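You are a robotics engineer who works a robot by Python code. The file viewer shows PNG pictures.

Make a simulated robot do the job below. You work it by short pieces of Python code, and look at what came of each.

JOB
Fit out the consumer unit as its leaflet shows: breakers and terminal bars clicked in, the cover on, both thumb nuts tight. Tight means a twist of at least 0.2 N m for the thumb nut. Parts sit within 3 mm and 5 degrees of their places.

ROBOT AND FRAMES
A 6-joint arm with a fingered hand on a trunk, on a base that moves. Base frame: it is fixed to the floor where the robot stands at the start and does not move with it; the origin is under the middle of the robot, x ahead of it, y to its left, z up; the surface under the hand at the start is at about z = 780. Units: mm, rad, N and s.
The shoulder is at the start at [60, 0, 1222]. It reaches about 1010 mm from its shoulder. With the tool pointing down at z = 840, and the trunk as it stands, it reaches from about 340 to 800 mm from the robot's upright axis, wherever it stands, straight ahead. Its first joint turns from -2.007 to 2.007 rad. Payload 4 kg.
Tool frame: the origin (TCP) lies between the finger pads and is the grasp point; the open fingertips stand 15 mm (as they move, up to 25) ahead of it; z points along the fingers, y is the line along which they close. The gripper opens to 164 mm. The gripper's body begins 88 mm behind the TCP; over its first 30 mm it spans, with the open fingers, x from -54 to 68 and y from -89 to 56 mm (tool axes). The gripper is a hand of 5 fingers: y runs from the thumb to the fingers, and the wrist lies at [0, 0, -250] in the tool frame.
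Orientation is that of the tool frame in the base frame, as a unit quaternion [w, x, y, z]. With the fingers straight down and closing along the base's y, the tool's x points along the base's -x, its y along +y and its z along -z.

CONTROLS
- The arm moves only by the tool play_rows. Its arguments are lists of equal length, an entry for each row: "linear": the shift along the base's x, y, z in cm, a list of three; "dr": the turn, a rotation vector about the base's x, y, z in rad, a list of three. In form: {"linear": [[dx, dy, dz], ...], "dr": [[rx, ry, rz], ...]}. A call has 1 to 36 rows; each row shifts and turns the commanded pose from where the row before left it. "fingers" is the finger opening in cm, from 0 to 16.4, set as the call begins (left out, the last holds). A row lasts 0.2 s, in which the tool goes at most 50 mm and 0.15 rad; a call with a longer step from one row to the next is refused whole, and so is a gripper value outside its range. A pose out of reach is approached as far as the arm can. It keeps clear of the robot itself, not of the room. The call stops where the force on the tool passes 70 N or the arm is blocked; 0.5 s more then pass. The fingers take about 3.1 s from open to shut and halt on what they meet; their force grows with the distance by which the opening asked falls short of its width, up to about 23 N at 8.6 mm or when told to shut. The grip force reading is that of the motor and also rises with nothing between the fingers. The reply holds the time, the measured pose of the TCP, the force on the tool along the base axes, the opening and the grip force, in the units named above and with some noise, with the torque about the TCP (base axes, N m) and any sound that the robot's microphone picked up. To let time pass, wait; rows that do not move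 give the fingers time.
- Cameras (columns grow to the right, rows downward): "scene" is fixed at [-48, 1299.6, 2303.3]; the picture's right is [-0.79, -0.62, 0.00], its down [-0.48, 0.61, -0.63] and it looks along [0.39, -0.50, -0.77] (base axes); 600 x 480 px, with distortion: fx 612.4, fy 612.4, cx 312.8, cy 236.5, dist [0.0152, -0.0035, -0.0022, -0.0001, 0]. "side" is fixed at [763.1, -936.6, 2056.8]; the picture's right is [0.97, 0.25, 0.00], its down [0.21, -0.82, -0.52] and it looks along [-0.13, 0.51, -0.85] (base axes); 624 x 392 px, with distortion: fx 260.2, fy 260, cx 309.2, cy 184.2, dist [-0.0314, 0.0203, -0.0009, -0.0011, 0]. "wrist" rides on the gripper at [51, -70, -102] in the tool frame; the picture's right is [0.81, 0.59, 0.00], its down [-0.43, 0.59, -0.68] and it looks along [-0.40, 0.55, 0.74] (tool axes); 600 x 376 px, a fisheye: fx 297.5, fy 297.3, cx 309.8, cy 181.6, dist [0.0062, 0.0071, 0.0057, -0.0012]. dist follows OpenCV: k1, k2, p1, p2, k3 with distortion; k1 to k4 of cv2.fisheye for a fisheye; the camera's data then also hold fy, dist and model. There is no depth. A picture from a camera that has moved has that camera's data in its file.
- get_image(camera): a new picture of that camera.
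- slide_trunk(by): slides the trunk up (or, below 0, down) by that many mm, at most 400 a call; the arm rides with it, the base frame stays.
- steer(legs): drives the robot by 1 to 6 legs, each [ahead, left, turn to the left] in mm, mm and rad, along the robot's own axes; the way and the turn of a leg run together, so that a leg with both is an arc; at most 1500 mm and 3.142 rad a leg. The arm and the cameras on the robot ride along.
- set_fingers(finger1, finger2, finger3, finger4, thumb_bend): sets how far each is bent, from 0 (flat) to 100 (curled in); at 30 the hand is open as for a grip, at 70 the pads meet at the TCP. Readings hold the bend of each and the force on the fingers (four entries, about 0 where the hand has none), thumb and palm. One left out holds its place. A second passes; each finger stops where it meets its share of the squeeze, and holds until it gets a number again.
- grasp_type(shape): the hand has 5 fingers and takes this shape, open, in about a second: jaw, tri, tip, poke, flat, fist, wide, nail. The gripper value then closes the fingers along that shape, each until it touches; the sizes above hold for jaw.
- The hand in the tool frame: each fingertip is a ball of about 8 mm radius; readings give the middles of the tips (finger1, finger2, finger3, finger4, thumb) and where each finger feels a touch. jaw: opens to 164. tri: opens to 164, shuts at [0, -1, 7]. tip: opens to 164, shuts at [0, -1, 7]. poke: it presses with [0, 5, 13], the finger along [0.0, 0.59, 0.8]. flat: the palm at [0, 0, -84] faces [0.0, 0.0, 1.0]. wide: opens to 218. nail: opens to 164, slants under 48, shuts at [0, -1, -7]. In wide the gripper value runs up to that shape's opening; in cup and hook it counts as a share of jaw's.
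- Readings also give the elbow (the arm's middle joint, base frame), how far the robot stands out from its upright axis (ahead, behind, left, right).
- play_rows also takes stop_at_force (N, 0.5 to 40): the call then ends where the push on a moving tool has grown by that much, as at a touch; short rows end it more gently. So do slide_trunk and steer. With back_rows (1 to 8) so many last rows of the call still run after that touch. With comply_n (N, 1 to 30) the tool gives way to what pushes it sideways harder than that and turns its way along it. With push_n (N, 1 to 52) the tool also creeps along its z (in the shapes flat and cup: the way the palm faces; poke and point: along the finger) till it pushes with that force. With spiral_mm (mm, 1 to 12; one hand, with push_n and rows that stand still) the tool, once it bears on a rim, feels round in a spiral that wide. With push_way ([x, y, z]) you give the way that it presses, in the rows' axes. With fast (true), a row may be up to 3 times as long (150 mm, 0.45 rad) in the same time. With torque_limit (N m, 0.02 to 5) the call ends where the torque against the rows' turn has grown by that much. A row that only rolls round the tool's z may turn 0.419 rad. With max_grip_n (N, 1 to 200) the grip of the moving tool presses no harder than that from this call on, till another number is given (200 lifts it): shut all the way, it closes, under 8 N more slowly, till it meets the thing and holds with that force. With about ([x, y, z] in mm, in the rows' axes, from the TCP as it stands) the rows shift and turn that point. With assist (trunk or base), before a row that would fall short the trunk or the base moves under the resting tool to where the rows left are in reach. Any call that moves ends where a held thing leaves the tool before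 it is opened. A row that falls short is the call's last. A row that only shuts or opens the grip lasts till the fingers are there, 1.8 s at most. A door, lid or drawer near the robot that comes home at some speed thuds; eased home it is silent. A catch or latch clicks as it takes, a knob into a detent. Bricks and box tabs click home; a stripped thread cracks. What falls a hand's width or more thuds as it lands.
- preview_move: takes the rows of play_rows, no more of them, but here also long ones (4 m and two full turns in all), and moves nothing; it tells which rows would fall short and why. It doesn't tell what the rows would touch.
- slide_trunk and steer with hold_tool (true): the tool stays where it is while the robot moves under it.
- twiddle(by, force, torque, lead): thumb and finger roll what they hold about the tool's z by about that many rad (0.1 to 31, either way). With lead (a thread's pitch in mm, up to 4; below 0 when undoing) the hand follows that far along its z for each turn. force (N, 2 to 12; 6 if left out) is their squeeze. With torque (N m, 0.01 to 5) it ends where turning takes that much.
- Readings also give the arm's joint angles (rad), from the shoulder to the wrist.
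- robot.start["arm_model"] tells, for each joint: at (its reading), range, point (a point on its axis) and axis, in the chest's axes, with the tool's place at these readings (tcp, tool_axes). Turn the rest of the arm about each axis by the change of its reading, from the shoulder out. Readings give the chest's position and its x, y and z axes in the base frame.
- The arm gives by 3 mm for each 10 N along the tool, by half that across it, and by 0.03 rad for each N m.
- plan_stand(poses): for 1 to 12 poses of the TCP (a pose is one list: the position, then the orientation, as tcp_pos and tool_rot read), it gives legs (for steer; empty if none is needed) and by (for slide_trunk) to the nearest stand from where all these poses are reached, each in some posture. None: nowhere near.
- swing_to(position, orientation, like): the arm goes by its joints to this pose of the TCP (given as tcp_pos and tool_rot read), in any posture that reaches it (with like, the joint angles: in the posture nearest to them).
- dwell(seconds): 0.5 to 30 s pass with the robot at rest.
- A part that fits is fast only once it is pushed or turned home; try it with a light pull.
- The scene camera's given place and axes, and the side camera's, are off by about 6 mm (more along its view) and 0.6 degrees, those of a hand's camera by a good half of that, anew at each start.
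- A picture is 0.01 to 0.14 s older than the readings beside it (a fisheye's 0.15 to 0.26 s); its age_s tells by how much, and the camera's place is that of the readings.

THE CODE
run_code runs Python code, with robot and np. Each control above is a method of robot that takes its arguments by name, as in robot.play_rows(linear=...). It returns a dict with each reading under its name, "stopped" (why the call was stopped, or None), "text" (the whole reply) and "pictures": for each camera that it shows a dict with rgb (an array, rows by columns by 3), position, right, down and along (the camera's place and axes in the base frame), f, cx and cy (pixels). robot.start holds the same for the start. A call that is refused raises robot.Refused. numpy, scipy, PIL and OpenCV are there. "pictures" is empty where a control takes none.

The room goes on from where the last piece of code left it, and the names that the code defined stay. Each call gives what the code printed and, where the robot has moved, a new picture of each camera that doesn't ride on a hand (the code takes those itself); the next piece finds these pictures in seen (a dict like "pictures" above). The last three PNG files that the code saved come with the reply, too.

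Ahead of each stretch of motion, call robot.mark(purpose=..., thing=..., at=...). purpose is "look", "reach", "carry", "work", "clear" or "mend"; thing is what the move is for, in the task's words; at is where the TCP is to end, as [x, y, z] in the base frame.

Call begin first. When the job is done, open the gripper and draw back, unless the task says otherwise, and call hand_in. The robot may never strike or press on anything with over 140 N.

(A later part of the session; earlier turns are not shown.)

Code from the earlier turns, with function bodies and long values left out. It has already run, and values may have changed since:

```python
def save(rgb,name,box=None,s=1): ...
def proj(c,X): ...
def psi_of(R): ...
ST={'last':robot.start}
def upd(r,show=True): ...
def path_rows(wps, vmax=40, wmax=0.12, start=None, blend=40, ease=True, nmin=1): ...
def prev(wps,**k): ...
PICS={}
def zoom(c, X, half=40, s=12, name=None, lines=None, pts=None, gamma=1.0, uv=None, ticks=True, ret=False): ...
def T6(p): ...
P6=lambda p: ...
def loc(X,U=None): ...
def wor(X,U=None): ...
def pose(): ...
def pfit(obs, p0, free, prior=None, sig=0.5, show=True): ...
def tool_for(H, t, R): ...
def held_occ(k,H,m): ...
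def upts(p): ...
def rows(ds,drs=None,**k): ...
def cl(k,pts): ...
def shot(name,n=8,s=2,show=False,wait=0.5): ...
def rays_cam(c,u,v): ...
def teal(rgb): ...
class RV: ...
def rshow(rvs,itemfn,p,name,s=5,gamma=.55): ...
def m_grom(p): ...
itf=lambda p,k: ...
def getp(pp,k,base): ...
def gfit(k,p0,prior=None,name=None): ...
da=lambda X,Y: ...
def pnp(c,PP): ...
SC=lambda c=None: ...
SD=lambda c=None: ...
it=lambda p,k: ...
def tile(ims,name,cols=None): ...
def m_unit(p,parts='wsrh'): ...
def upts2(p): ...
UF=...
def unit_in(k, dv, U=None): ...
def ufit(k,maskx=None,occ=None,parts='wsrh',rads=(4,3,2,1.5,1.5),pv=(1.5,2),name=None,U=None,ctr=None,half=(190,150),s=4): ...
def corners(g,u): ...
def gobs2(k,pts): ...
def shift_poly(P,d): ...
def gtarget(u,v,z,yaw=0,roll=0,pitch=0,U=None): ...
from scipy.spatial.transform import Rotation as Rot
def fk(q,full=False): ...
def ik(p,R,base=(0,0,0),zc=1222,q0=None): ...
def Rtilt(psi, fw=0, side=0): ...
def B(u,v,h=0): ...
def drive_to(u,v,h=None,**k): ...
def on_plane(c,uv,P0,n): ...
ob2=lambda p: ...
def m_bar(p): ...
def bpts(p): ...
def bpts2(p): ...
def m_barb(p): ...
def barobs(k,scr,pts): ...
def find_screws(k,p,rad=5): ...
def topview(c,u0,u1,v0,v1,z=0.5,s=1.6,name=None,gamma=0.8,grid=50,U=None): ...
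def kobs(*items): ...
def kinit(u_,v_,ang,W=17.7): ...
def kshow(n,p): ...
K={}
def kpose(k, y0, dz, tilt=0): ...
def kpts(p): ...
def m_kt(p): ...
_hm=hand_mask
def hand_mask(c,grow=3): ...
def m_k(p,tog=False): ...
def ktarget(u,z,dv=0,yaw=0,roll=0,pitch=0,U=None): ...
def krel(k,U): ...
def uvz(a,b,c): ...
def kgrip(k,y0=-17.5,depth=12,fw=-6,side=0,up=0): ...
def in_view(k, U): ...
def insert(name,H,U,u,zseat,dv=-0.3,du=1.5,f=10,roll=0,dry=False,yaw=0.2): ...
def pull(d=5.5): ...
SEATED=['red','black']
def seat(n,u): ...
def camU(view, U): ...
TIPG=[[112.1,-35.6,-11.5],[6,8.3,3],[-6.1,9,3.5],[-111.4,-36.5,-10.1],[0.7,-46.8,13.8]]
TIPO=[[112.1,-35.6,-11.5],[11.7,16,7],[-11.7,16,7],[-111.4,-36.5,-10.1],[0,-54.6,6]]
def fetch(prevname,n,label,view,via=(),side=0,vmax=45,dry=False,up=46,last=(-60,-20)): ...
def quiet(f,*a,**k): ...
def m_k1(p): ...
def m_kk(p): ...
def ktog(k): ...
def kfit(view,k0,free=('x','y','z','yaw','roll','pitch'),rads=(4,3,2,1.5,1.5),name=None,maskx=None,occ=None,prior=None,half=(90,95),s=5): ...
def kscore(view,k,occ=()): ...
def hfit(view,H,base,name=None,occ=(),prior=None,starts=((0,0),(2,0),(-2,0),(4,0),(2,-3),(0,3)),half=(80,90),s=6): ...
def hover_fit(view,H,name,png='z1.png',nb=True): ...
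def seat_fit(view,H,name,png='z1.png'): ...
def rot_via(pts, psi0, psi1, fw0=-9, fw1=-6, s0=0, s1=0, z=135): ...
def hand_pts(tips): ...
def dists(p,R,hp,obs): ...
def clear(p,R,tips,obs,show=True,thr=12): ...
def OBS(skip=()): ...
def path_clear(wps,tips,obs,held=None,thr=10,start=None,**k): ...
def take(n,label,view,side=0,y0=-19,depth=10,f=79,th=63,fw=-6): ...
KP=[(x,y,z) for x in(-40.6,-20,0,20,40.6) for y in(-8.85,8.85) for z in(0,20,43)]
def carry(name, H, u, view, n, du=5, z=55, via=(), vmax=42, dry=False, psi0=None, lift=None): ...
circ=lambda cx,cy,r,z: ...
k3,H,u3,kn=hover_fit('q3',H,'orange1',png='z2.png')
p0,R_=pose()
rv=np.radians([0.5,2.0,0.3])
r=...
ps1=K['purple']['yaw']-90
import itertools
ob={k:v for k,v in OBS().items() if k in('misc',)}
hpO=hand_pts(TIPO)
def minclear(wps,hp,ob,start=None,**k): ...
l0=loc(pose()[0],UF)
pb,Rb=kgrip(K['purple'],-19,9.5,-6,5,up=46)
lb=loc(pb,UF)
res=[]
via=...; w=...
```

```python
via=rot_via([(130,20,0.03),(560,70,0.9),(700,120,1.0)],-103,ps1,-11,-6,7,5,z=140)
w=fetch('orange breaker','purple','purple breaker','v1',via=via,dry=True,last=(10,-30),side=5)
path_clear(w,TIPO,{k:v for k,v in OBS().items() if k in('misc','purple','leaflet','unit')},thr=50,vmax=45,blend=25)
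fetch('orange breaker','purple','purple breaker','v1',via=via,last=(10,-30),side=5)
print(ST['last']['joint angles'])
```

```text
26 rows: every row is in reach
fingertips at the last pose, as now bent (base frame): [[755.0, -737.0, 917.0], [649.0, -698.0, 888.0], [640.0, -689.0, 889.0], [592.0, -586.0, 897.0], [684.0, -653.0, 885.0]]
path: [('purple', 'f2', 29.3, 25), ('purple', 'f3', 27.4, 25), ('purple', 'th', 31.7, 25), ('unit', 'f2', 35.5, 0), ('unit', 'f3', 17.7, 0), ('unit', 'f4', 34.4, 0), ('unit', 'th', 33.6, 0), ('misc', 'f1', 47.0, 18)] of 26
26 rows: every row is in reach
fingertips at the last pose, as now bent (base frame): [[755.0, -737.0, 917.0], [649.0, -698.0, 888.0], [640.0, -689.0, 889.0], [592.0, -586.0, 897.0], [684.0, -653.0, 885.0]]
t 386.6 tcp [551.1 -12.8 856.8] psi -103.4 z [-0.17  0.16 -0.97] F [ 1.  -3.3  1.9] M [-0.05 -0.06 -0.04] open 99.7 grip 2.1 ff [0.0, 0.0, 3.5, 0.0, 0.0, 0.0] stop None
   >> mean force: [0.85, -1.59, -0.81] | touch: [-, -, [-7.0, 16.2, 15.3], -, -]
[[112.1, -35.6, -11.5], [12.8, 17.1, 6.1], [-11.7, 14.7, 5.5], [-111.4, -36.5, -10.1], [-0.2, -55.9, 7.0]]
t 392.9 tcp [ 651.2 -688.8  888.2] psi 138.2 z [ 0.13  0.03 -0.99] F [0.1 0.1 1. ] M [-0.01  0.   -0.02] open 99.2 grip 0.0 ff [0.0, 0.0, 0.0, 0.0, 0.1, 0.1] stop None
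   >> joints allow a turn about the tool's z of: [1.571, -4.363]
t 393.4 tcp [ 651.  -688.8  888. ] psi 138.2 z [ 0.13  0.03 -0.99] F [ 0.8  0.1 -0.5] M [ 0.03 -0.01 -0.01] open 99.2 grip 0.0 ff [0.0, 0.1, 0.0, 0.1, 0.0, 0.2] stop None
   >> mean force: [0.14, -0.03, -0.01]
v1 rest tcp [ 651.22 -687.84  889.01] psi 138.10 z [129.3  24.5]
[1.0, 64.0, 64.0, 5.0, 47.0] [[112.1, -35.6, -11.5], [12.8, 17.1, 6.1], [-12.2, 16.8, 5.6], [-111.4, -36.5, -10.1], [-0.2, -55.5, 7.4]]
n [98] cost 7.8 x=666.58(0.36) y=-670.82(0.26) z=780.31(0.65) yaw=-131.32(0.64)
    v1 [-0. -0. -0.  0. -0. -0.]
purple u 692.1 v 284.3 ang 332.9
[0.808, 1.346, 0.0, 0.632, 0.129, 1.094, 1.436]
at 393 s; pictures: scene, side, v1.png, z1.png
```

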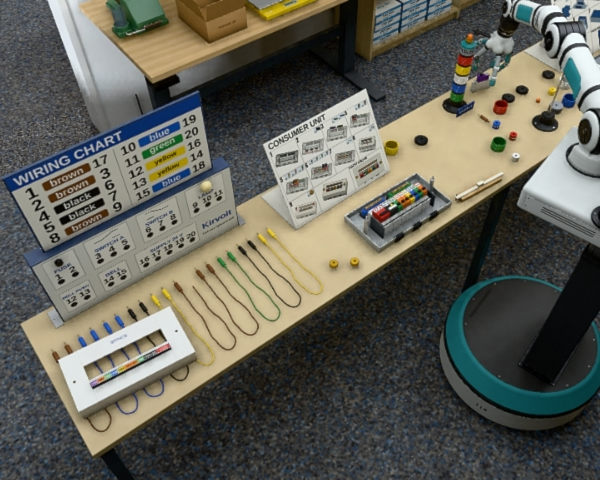

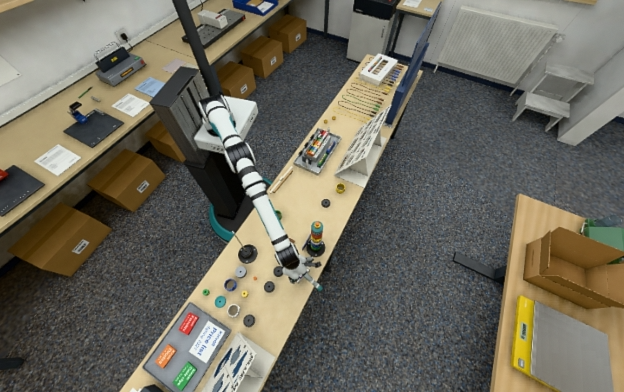

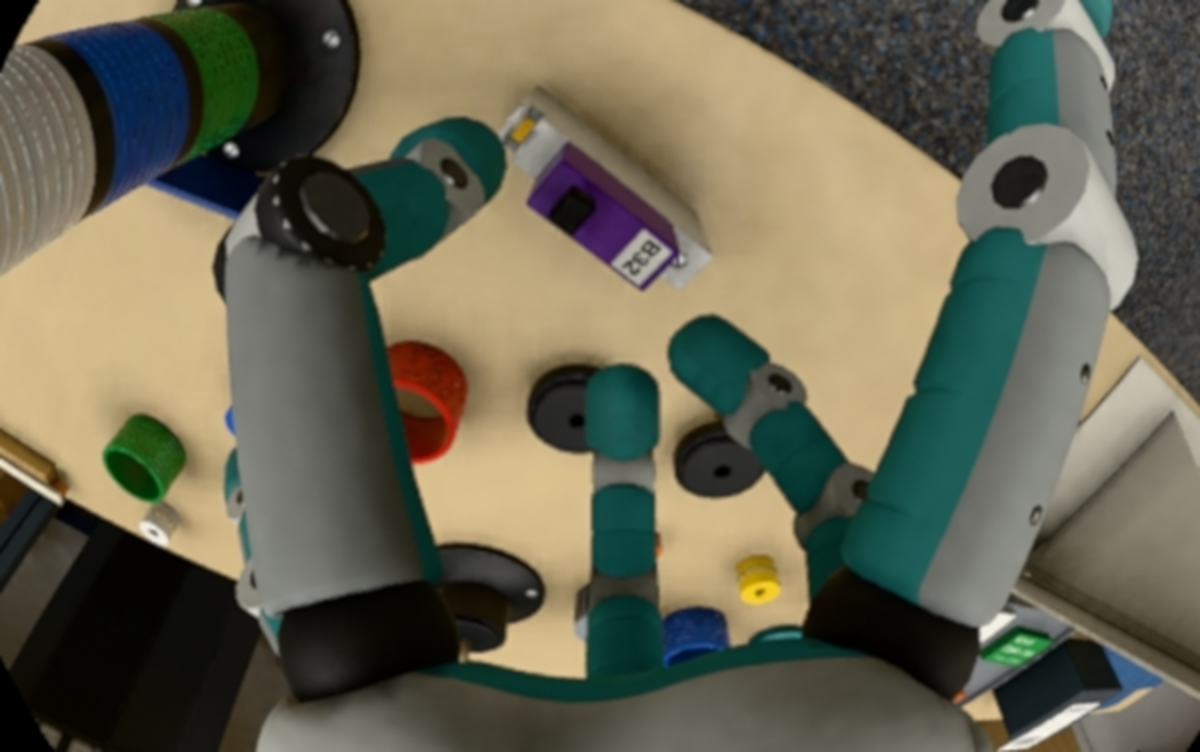

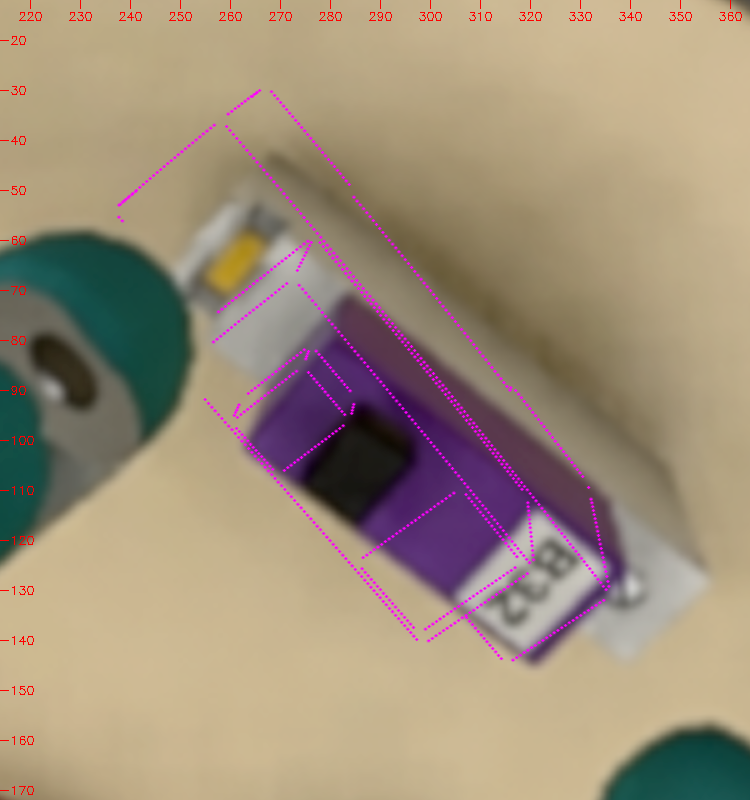

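```python
K['purple']=pfit(kobs(('v1',dict(fbp=(268.5,42),ftp=(280.5,79),ftm=(262.8,101.5),btp=(339.3,126.5),btm=(321,145),bsp=(356,128),bsm=(340,144),fnp=(284,70.5)))),K['purple'],['x','y','yaw'])
K['purple']=kfit('v1',K['purple'],free=('x','y','z','yaw'),prior=dict(z=0.7),name='z1.png',half=(75,80),s=5,rads=(3,2,1.5,1.5)); kshow('purple',K['purple'])
p,R=kgrip(K['purple'],-19,10,-6,5); w=[(p+[0,0,22],R),(p,R)]; r=prev(w,vmax=15,blend=10); path_clear(w,TIPO,OBS(),thr=40,vmax=15,blend=10)
print(loc(p,UF)-loc(pose()[0],UF))
```

```text
pfit x=663.53(0.12) y=-680.50(0.11) yaw=-118.43(0.22) res [0.3, -0.4, -0.1, 0.6, -0.4, 0.2, 0.5, -0.4, 0.1, 0.2, 0.8, -0.4, -0.7, 1.0, -0.4, -0.8]
n [231] cost 8.0 x=663.49(0.24) y=-680.24(0.13) z=780.24(0.56) yaw=-118.90(0.36)
    v1 [ 0. -0.  0. -0. -0. -0.]
purple u 701.9 v 283.6 ang 345.3
5 rows: every row is in reach
fingertips at the last pose, as now bent (base frame): [[765.0, -720.0, 869.0], [655.0, -717.0, 837.0], [634.0, -705.0, 834.0], [572.0, -611.0, 847.0], [679.0, -648.0, 842.0]]
path: [('purple', 'f2', 4.5, 4), ('purple', 'f3', 2.6, 4), ('purple', 'th', 5.2, 4)] of 5
[  8.52   4.35 -45.43]
at 393 s; pictures: scene, side, z1.png
```

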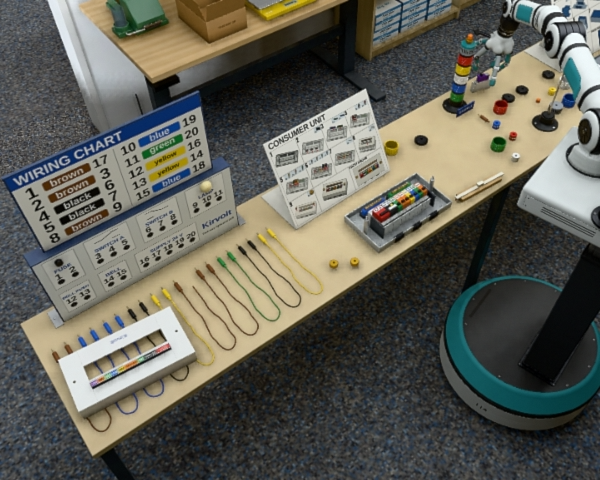

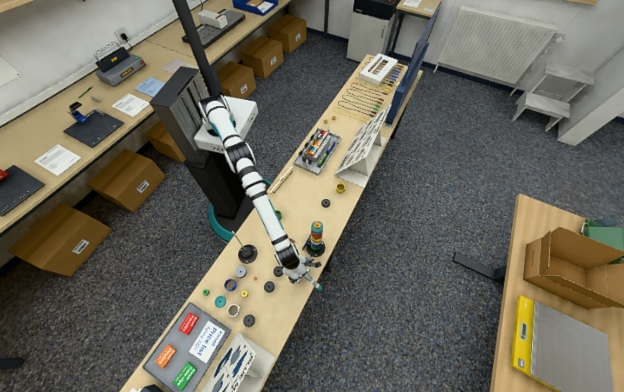

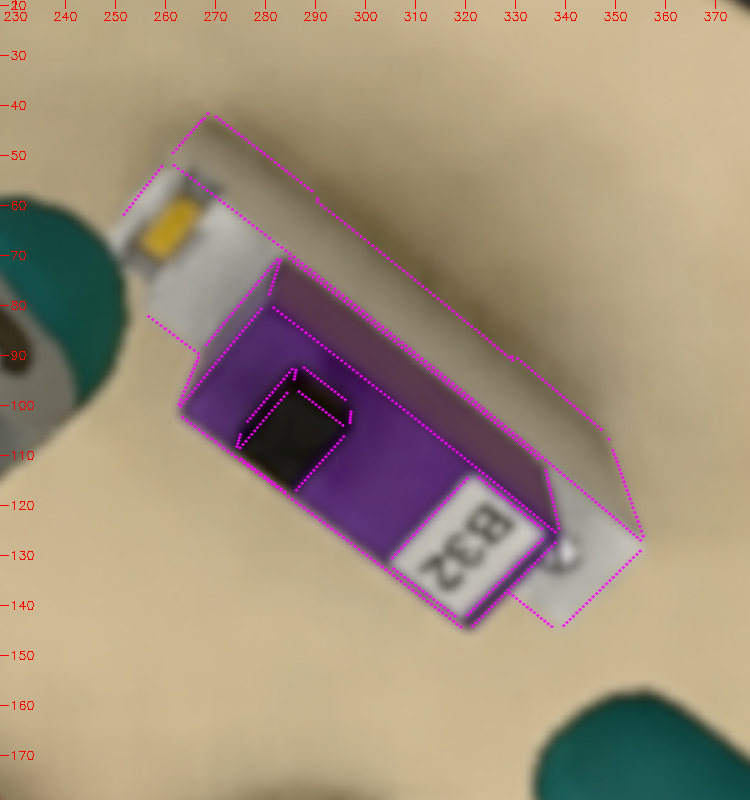

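```python
H=take('purple','purple breaker','v2',side=5)
viaV=[(705,125,0.0),(560,70,0.1),(250,30,0.85)]
w=carry('purple breaker',H,99,'v3','purple',via=viaV,lift=130,dry=True,du=4,z=66,psi0=psi_of(pose()[1])-360)
path_clear(w,TIPG,{k:v for k,v in OBS().items() if k in('misc','unit','leaflet')},held=(H,KP),thr=50,vmax=42,blend=25,wmax=.135)
```

```text
clear: []
t 395.0 tcp [ 652.7 -694.8  842.8] psi 151.3 z [ 0.13  0.06 -0.99] F [-1.1 -0.1  0.3] M [-0.01  0.    0.03] open 99.2 grip 0.0 ff [0.0, 0.0, 0.0, 0.0, 0.0, 0.1] stop None
   >> joints allow a turn about the tool's z of: [0.175, 0.0]
t 396.0 tcp [ 652.1 -693.5  844.8] psi 151.2 z [ 0.14  0.06 -0.99] F [0.8 0.4 2.6] M [ 0.2  -0.16 -0.02] open 99.1 grip 12.4 ff [0.1, 7.0, 6.8, 0.0, 11.6, 0.1] stop None
   >> mean force: [0.12, 0.4, 1.16] | touch: [-, [6.6, 4.8, 6.5], [-2.9, 4.9, 4.6], -, [-0.3, -41.1, 10.5]]
[1.0, 70.0, 70.0, 5.0, 58.0] [[112.1, -35.6, -11.5], [6.7, 10.4, 2.5], [-7.7, 9.3, 3.5], [-111.4, -36.5, -10.1], [0.4, -46.0, 12.7]]
v2 rest tcp [ 651.42 -693.87  844.11] psi 151.25 z [135.9  59.5]
scores [103.9, 103.3, 103.0, 102.9, 88.6, 77.5]
n [275] cost 12.7 x=662.08(0.43) y=-681.83(0.54) z=781.66(0.69) yaw=-117.91(0.40) roll=-0.82(0.30) pitch=-2.33(0.52)
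in hand t [-2.24 -8.2  63.92] rot(deg) [91.67 -6.18 -8.99]
25 rows: every row is in reach
fingertips at the last pose, as now bent (base frame): [[543.0, 75.0, 935.0], [556.0, -35.0, 903.0], [552.0, -48.0, 902.0], [482.0, -138.0, 910.0], [500.0, -26.0, 902.0]]
path: [('orange1', 'held', 4.7, 24), ('unit', 'held', 11.5, 24)] of 25
path: [('unit', 'f2', 46.5, 24), ('unit', 'f3', 37.4, 24), ('unit', 'held', 11.5, 24), ('misc', 'f1', 41.5, 8)] of 25
at 396 s; pictures: scene, side, z1.png
```

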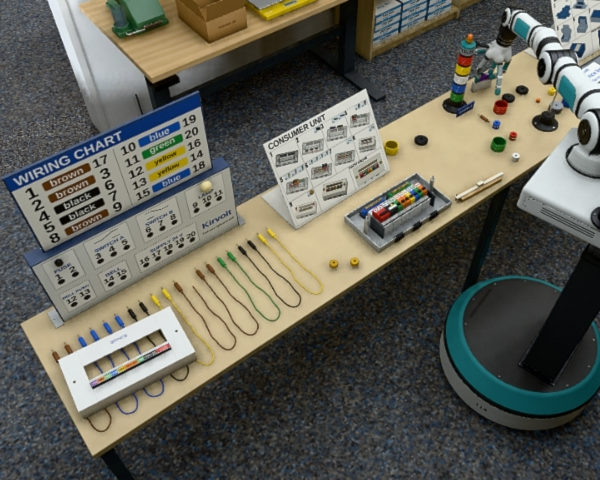

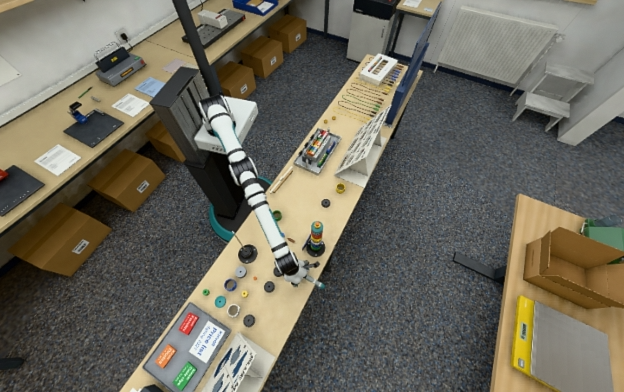

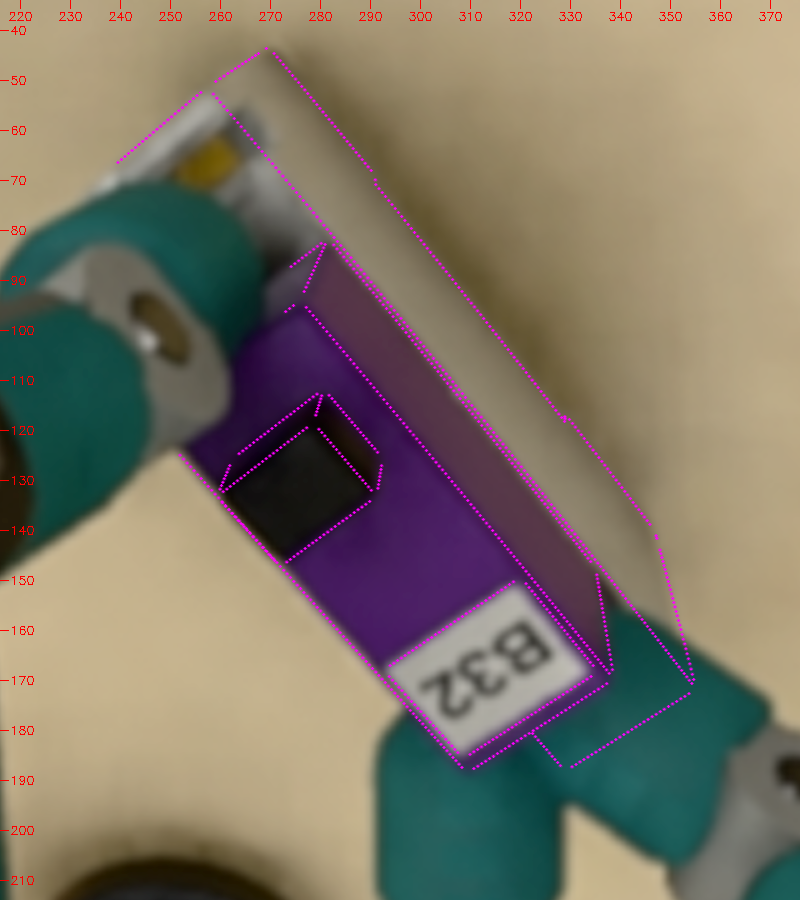

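```python
carry('purple breaker',H,99,'v3','purple',via=viaV,lift=130,du=5,z=66,psi0=psi_of(pose()[1])-360)
k3,H,u3,kn=hover_fit('v3',H,'purple',png='z2.png')
pp,RR=tool_for(H,*ktarget(99,14.2)); clear(pp,RR,TIPG,OBS(['purple']),thr=12)
save(PICS['v3']['rgb'],'z1.png',None,2)
```

```text
25 rows: every row is in reach
fingertips at the last pose, as now bent (base frame): [[542.0, 74.0, 935.0], [556.0, -36.0, 903.0], [551.0, -49.0, 902.0], [481.0, -139.0, 910.0], [499.0, -27.0, 902.0]]
path: [('orange1', 'held', 5.7, 24), ('unit', 'held', 11.5, 22)] of 25
t 402.1 tcp [542.9 -40.5 908.1] psi -105.1 z [-0.12  0.14 -0.98] F [ 0.1  0.  -0.7] M [-0.02 -0.05  0.  ] open 99.1 grip 12.7 ff [0.1, 7.8, 6.4, 0.0, 11.3, 0.0] stop None
   >> touch: [-, [7.1, 5.9, 6.2], [-0.5, 6.4, 3.9], -, [0.5, -40.1, 8.6]] | joints allow a turn about the tool's z of: [2.793, -3.142]
t 402.6 tcp [544.2 -40.4 906. ] psi -105.1 z [-0.12  0.14 -0.98] F [ 0.1  0.2 -2. ] M [ 0.   -0.02  0.  ] open 99.1 grip 12.6 ff [0.0, 7.8, 6.3, 0.0, 11.3, 0.1] stop None
   >> mean force: [-0.24, 0.39, -1.14] | touch: [-, [7.3, 6.3, 7.7], [-1.2, 5.6, 3.6], -, [0.0, -39.7, 8.3]]
v3 rest tcp [542.8  -38.48 906.14] psi -104.94 z [-119.4  142.1]
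[1.0, 70.0, 71.0, 5.0, 58.0] [[112.1, -35.6, -11.5], [6.7, 10.4, 2.5], [-5.0, 8.9, 2.8], [-111.4, -36.5, -10.1], [-0.2, -45.4, 12.2]]
scores [126.0, 125.4, 119.0, 106.9, 106.9, 75.4]
n [280] cost 14.4 x=527.42(0.45) y=-31.31(0.23) z=844.53(0.63) yaw=-12.71(0.30) roll=-2.72(0.21) pitch=-1.30(0.42)
in hand t [-3.81 -7.1  63.4 ] rot(deg) [93.34 -9.26 -9.78]
n [236] cost 12.1 
    v3 [-0.13  0.08  0.7  -0.03  0.26 -0.41]
n [129] cost 5.4 x=533.15(0.24) y=-6.23(0.29) z=793.35(1.23) yaw=-13.87(0.64)
    v3 [ 0. -0. -0. -0.  0.  0.]
orange1 in unit: u 80.47 v -8.27 z 14.25  rot about u,v,z [0.  0.  0.3]
purple in unit: u 106.19 v -7.69 z 65.42  rot about u,v,z [ 1.33 -2.7   1.43]
clear: [('orange1', 'f2', 2.9), ('orange1', 'th', 6.1), ('orange2', 'f1', 12.0), ('unit', 'f3', 8.2), ('unit', 'th', 9.3)]
at 403 s; pictures: scene, side, z2.png, z1.png
```

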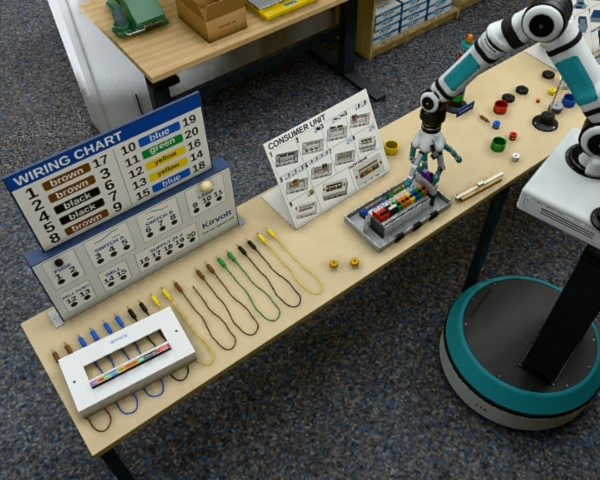

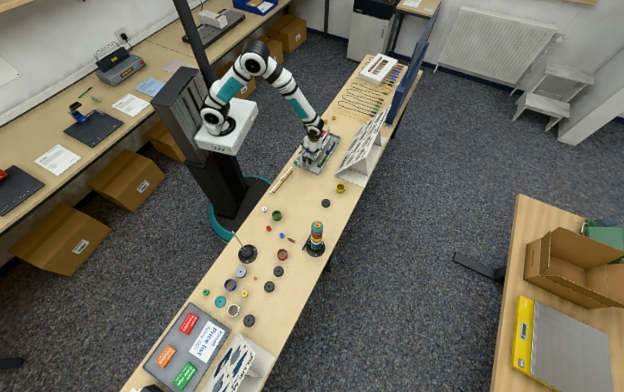

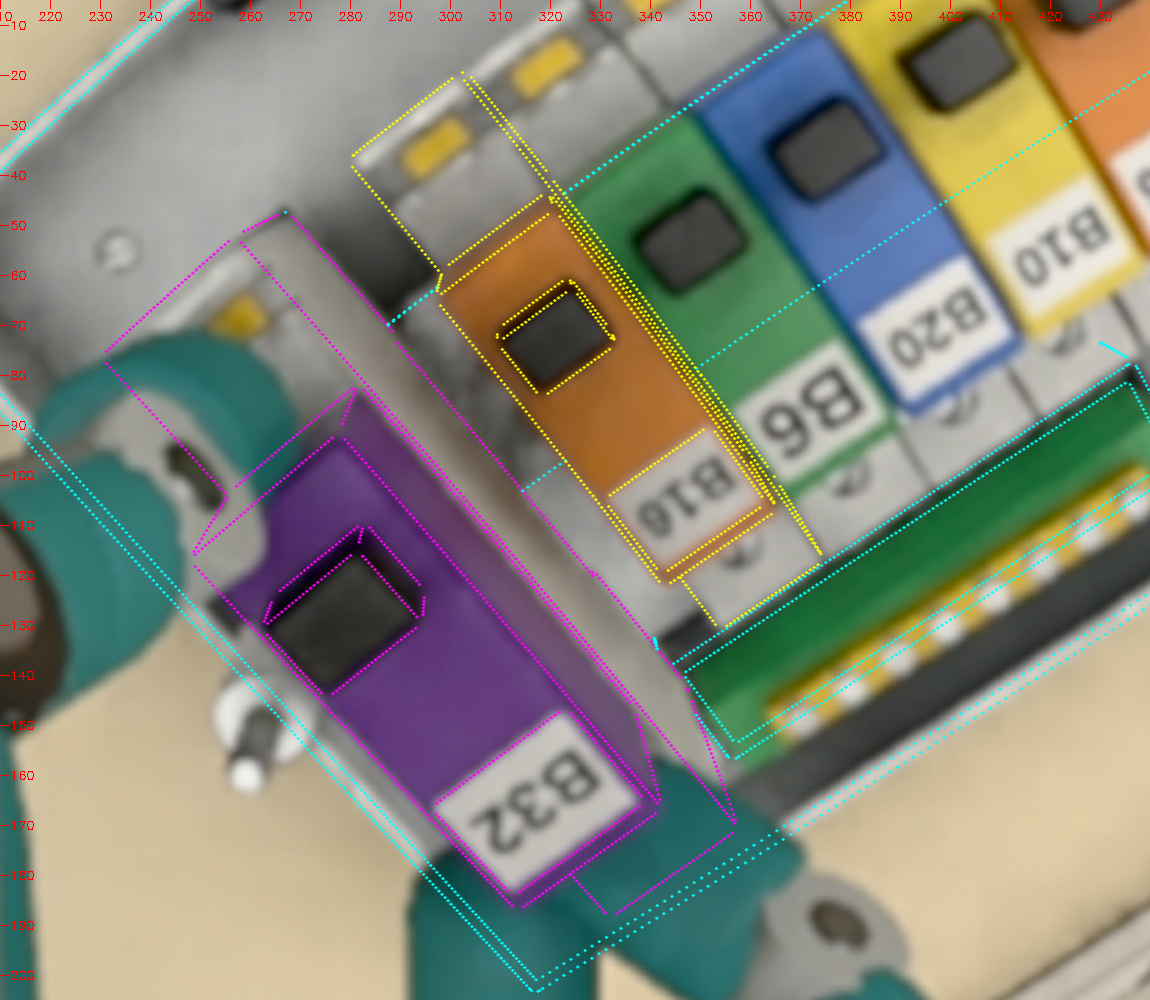

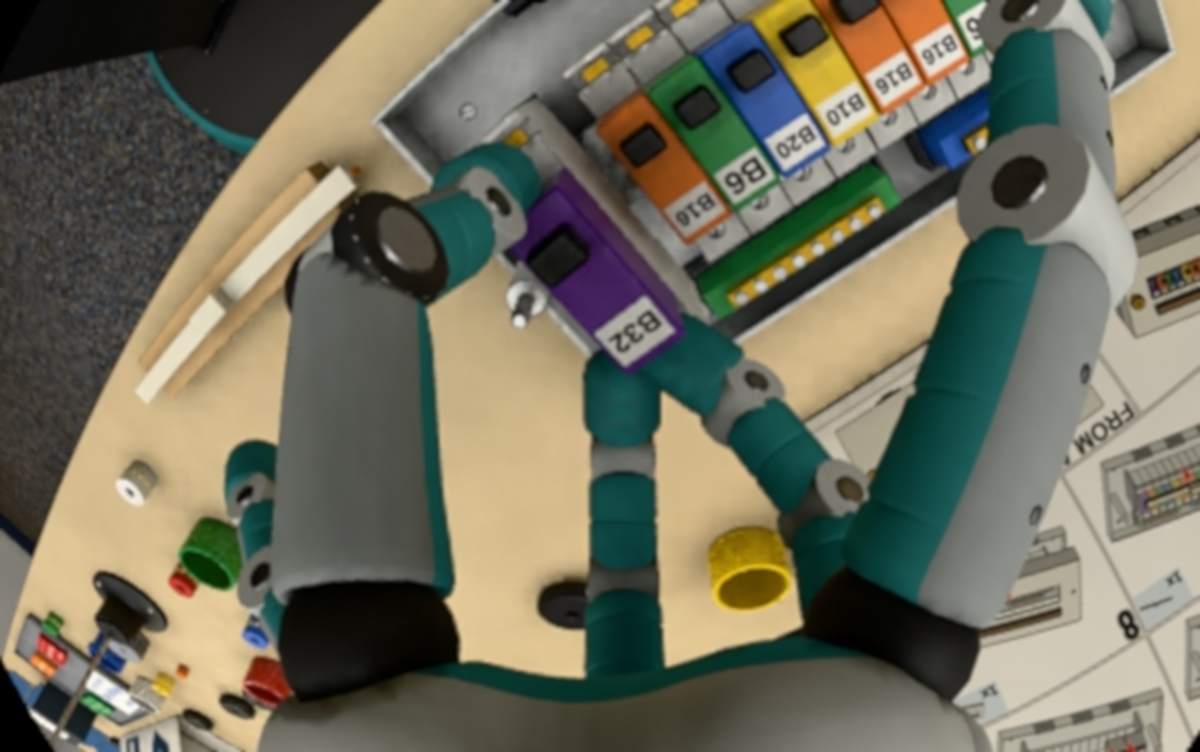

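```python
p0,R_=pose()
pa,Ra=tool_for(H,*ktarget(99.6,61.5,-0.5,0.2,U=u3)); print(loc(pa,UF)-loc(p0,UF),np.degrees(Rot.from_matrix(Ra@R_.T).as_rotvec()))
robot.mark(purpose='carry',thing='purple breaker',at=(pa-[0,0,47]).round().tolist())
lin,dr=path_rows([(pa,Ra)],vmax=4,wmax=.03,blend=0,ease=False)
lin+=[[0,0,-.35]]*4+[[0,0,-.5]]*5; dr+=[[0,0,0]]*9
r=upd(robot.play_rows(linear=lin,dr=dr,stop_at_force=6))
print(loc(pose()[0],UF)-loc(p0,UF))
c=shot('v4',wait=0)
k4,H4,u4,kn=hover_fit('v4',H,'purple',png='z2.png')
```

```text
[-3.33  1.12 -4.56] [ 2.94  0.64 -1.23]
t 405.2 tcp [547.5 -37.7 863.1] psi -105.9 z [-0.12  0.19 -0.97] F [-0.7  1.7 -0.9] M [ 0.03  0.07 -0.05] open 99.1 grip 13.1 ff [0.0, 7.7, 5.8, 0.0, 11.5, 0.0] stop None
   >> touch: [-, [7.3, 5.0, 7.1], [-0.9, 6.0, 4.6], -, [0.1, -40.2, 9.2]] | joints allow a turn about the tool's z of: [2.793, -2.967]
[ -1.91   4.37 -43.04]
v4 rest tcp [545.99 -37.06 862.6 ] psi -106.03 z [-121.3  194. ]
scores [109.5, 109.4, 109.0, 86.3, 86.0, 63.2]
n [229] cost 11.7 x=531.40(0.58) y=-24.96(0.67) z=800.60(0.65) yaw=-13.90(0.39) roll=1.85(0.60) pitch=-0.44(0.52)
in hand t [-2.29 -6.43 64.47] rot(deg) [93.74 -7.45 -9.89]
n [255] cost 13.2 
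    v4 [-0.23 -0.16  2.86  0.3   0.16 -0.36]
n [222] cost 13.8 x=533.08(0.15) y=-6.86(0.18) z=791.15(0.60) yaw=-13.42(0.44)
    v4 [ 0.  0. -0. -0.  0.  0.]
orange1 in unit: u 81.39 v -8.16 z 14.21  rot about u,v,z [-0.   -0.    0.75]
purple in unit: u 99.35 v -5.36 z 23.67  rot about u,v,z [0.45 1.84 0.28]
at 405 s; pictures: scene, side, z2.png
```

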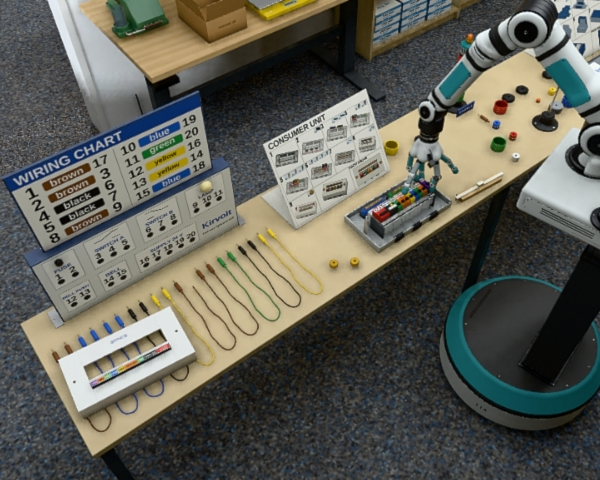

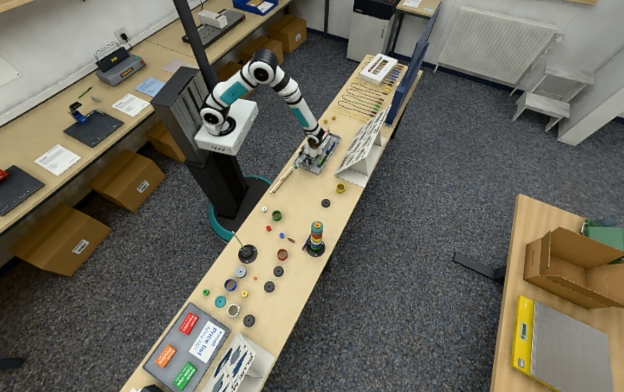

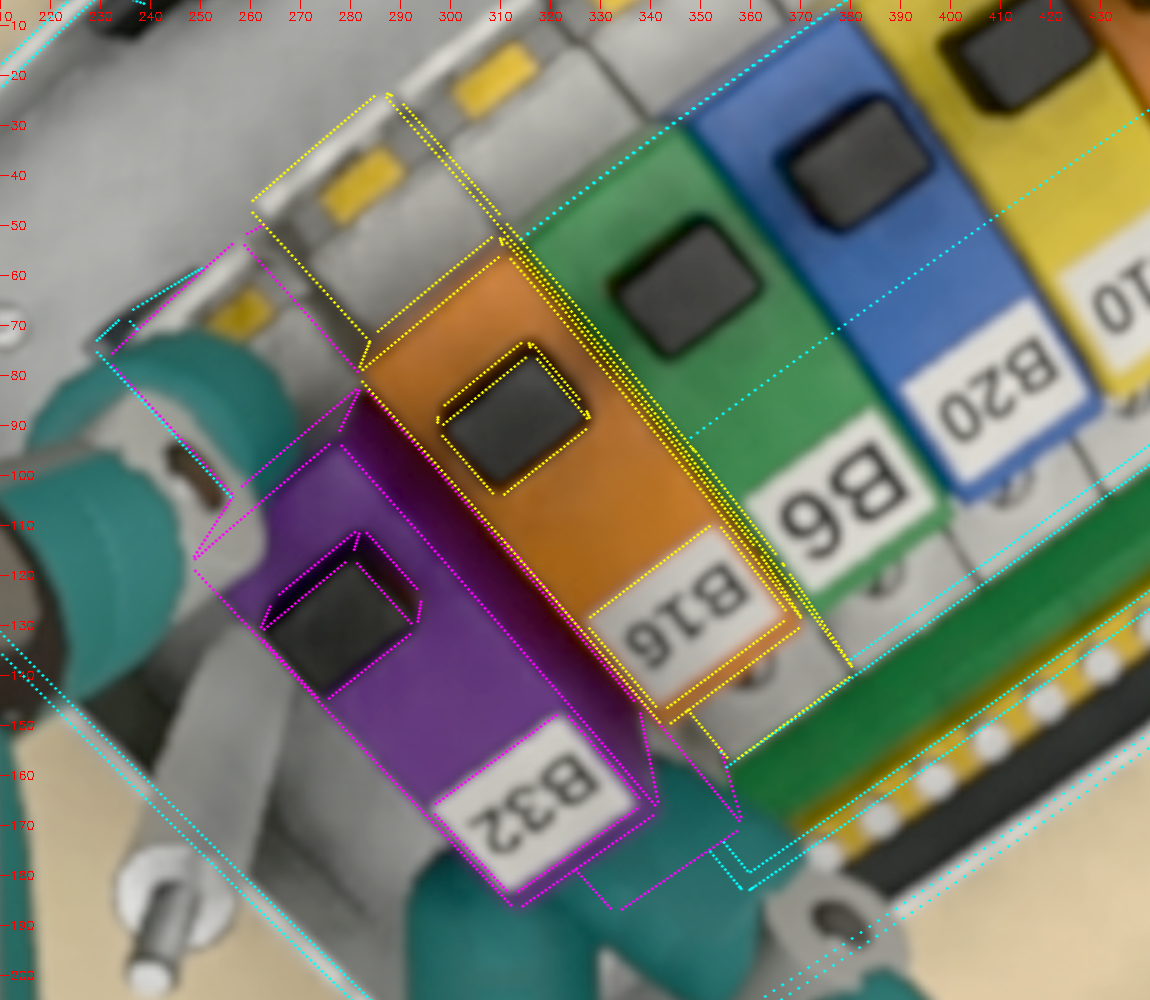

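```python
robot.mark(purpose='work',thing='purple breaker',at=(pose()[0]+uvz(-.8,-2.5,-9.5)).round().tolist())
r=rows([uvz(-0.4,-1.3,-1),uvz(-0.4,-1.1,-2)]+[uvz(0,0,-3)]*7,stop_at_force=13)
if 'snap' in r['text']:
    r=pull(5); c=shot('v5',wait=0); k4,u4,kn=seat_fit('v5',H,'purple')
```

```text
t 407.1 tcp [544.8 -34.4 855. ] psi -106.1 z [-0.12  0.19 -0.97] F [ 1.1  1.1 -0.2] M [ 0.    0.02 -0.1 ] open 99.1 grip 13.2 ff [0.0, 8.3, 6.8, 0.1, 11.4, 0.0] stop stopped in row 7: the force on the tool changed by as much as was asked; the commanded pose now lies on the row's line, as far along as the tool got
   >> touch: [-, [7.1, 4.9, 7.2], [-0.7, 5.0, 2.7], -, [-0.5, -40.3, 9.3]] | joints allow a turn about the tool's z of: [2.967, -2.967] | heard: snap | stopped in row 7: the force on the tool changed by as much as was asked; the commanded pose now lies on the row's line, as far along as the tool got
t 408.0 tcp [544.6 -35.4 855.9] psi -106.1 z [-0.12  0.19 -0.97] F [ -1.3   0.6 -11.1] M [-0.08 -0.22 -0.1 ] open 99.1 grip 11.3 ff [0.1, 6.5, 5.3, 0.0, 10.4, 0.0] stop None
   >> mean force: [-0.49, 1.5, -10.32] | touch: [-, [5.8, 6.1, 6.3], [-0.9, 6.1, 4.2], -, [-0.4, -39.6, 10.3]] | joints allow a turn about the tool's z of: [2.793, -2.967]
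v5 rest tcp [543.92 -34.46 855.69] psi -106.05 z [-116.9  191.6]
n [199] cost 9.8 
    v5 [-1.39 -1.3  -0.46  0.02  0.84  0.22]
n [197] cost 9.8 x=529.78(0.16) y=-23.81(0.22) z=791.92(0.62) yaw=-13.38(0.43)
    v5 [-0.  0.  0. -0.  0. -0.]
n [253] cost 14.8 x=533.99(0.15) y=-6.09(0.15) z=793.25(0.50) yaw=-13.13(0.28)
    v5 [ 0.  0.  0. -0.  0.  0.]
orange1 in unit: u 81.89 v -8.46 z 12.98  rot about u,v,z [-0.    0.    1.06]
purple in unit: u 100.10 v -8.20 z 11.66  rot about u,v,z [-0.03 -0.04  0.81]
at 408 s; pictures: scene, side, z1.png
```

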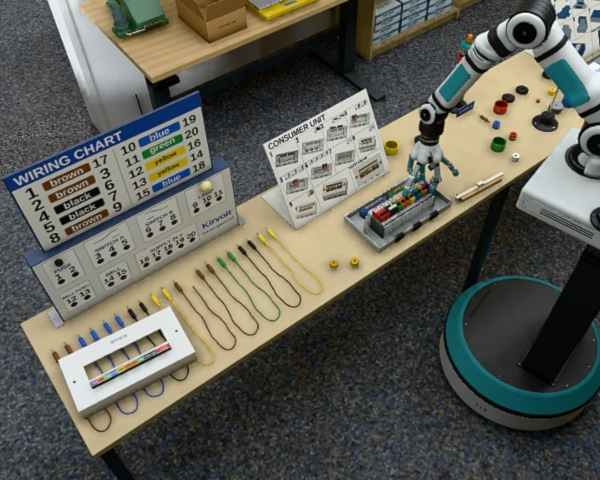

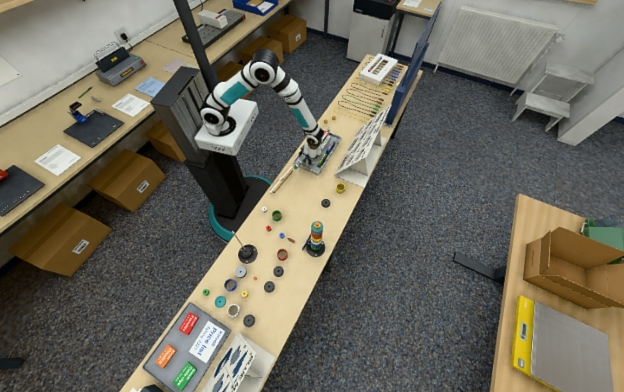

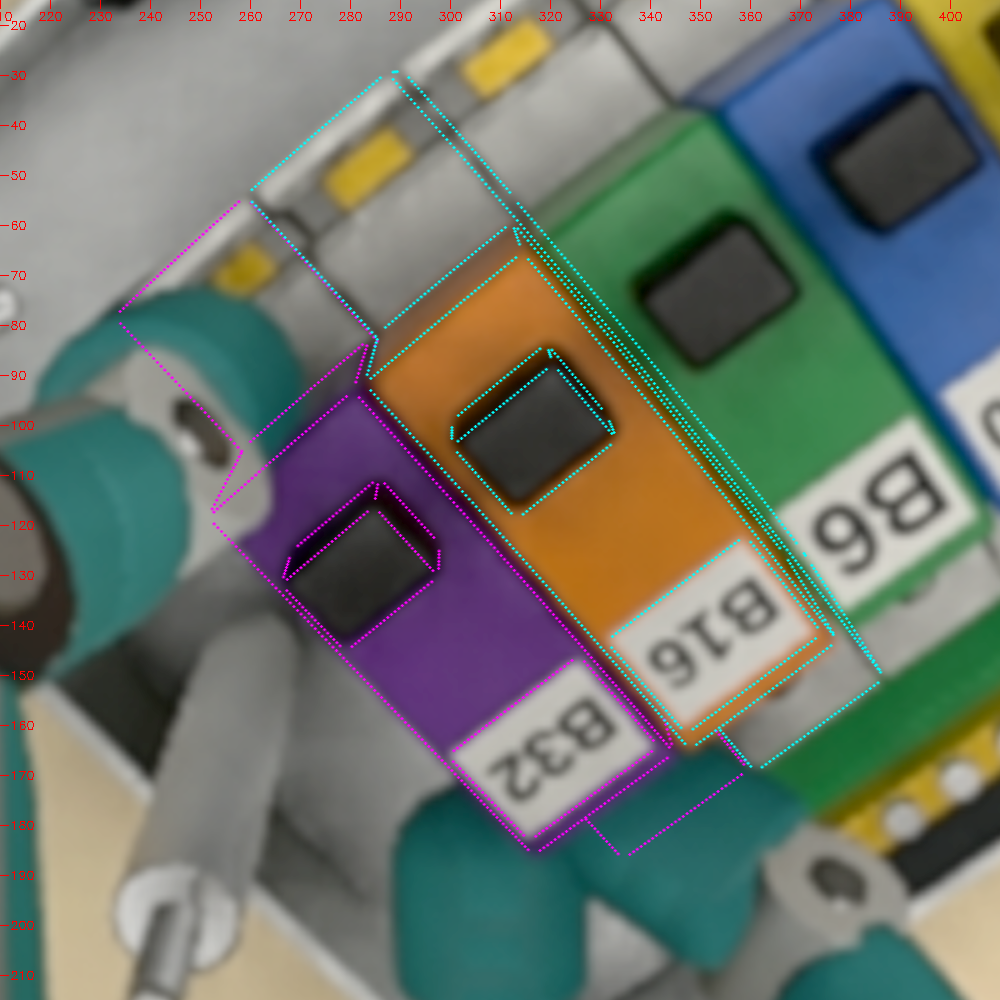

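```python
seat('purple',99); SEATED.append('purple')
Xb=wor([292,-84,25],UF)
cand=[]
for nm,c in PICS.items():
    if c.get('model')!='fisheye': continue
    uv=proj(c,Xb); d=Xb-np.array(c['position'])
    if 10<uv[0]<590 and 10<uv[1]<366 and d@c['along']>0 and not _hm(c,1)[int(uv[1]),int(uv[0])]:
        dl=T6(P6(UF))[1].T@d; cand.append((round(np.linalg.norm(d)),nm,uv.round().tolist(),dl.round().tolist()))
cand.sort(); 
for c_ in cand[:40]: print(c_)
a=zoom(PICS['u1'],None,(100,65),8,uv=(150,62),gamma=.9); b=zoom(PICS['o1'],None,(70,28),11,uv=(285,312),gamma=.8)
tile([a,b],'z1.png',1)
zoom(PICS['v3'],None,(65,70),10,'z2.png',uv=(125,140));
```

```text
(208, 'u2', [84.0, 63.0], [132.0, -45.0, -155.0])
(261, 'ga2', [24.0, 25.0], [119.0, -176.0, -152.0])
(284, 'v5', [67.0, 193.0], [224.0, -44.0, -170.0])
(285, 'g2h', [76.0, 275.0], [241.0, 69.0, -136.0])
(285, 'g2i', [73.0, 282.0], [244.0, 71.0, -129.0])
(285, 'ga1', [60.0, 10.0], [118.0, -174.0, -193.0])
(287, 'v4', [70.0, 186.0], [221.0, -47.0, -177.0])
(289, 'g2g', [92.0, 284.0], [245.0, 70.0, -136.0])
(295, 'g2d', [100.0, 260.0], [255.0, 67.0, -132.0])
(296, 'g2e', [101.0, 264.0], [257.0, 68.0, -130.0])
(296, 'g2f', [99.0, 265.0], [258.0, 68.0, -128.0])
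(302, 'q5', [58.0, 191.0], [247.0, -46.0, -167.0])
(303, 'q4', [57.0, 189.0], [248.0, -44.0, -168.0])
(315, 'v3', [101.0, 152.0], [223.0, -41.0, -218.0])
(319, 'gb4', [57.0, 208.0], [265.0, -47.0, -171.0])
(322, 'q3', [83.0, 157.0], [243.0, -37.0, -208.0])
(337, 'u4', [53.0, 202.0], [288.0, -45.0, -169.0])
(338, 'gb3', [81.0, 178.0], [265.0, -40.0, -205.0])
(340, 'k0', [94.0, 90.0], [233.0, -53.0, -242.0])
(353, 'y4', [51.0, 212.0], [306.0, -43.0, -170.0])
(355, 'u3', [73.0, 179.0], [285.0, -42.0, -207.0])
(365, 'p4', [44.0, 224.0], [318.0, -47.0, -172.0])
(368, 'g2y', [103.0, 296.0], [347.0, 74.0, -99.0])
(368, 'y3', [65.0, 189.0], [302.0, -40.0, -206.0])
(376, 'g2x', [107.0, 278.0], [350.0, 72.0, -119.0])
(384, 'p3', [67.0, 201.0], [320.0, -44.0, -207.0])
(388, 'o4', [52.0, 215.0], [348.0, -44.0, -167.0])
(402, 'o3', [74.0, 189.0], [346.0, -42.0, -201.0])
(408, 'ga4', [53.0, 214.0], [370.0, -42.0, -167.0])
(424, 'ga3', [72.0, 193.0], [369.0, -41.0, -205.0])
(430, 'k4', [44.0, 222.0], [396.0, -39.0, -162.0])
(442, 'g1h', [87.0, 287.0], [419.0, 70.0, -123.0])
(442, 'g1i', [87.0, 287.0], [419.0, 70.0, -123.0])
(445, 'g1f', [87.0, 283.0], [421.0, 68.0, -128.0])
(445, 'k3', [65.0, 199.0], [392.0, -42.0, -206.0])
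(446, 'g1e', [93.0, 261.0], [410.0, 67.0, -162.0])
(446, 'g1g', [87.0, 287.0], [422.0, 70.0, -126.0])
(448, 'g1o', [108.0, 297.0], [433.0, 64.0, -97.0])
(452, 'o1', [267.0, 316.0], [-135.0, -386.0, -194.0])
(461, 'r5', [34.0, 230.0], [432.0, -31.0, -158.0])
z2.png origin (60, 70) scale 10
at 408 s; pictures: z1.png, z2.png
```

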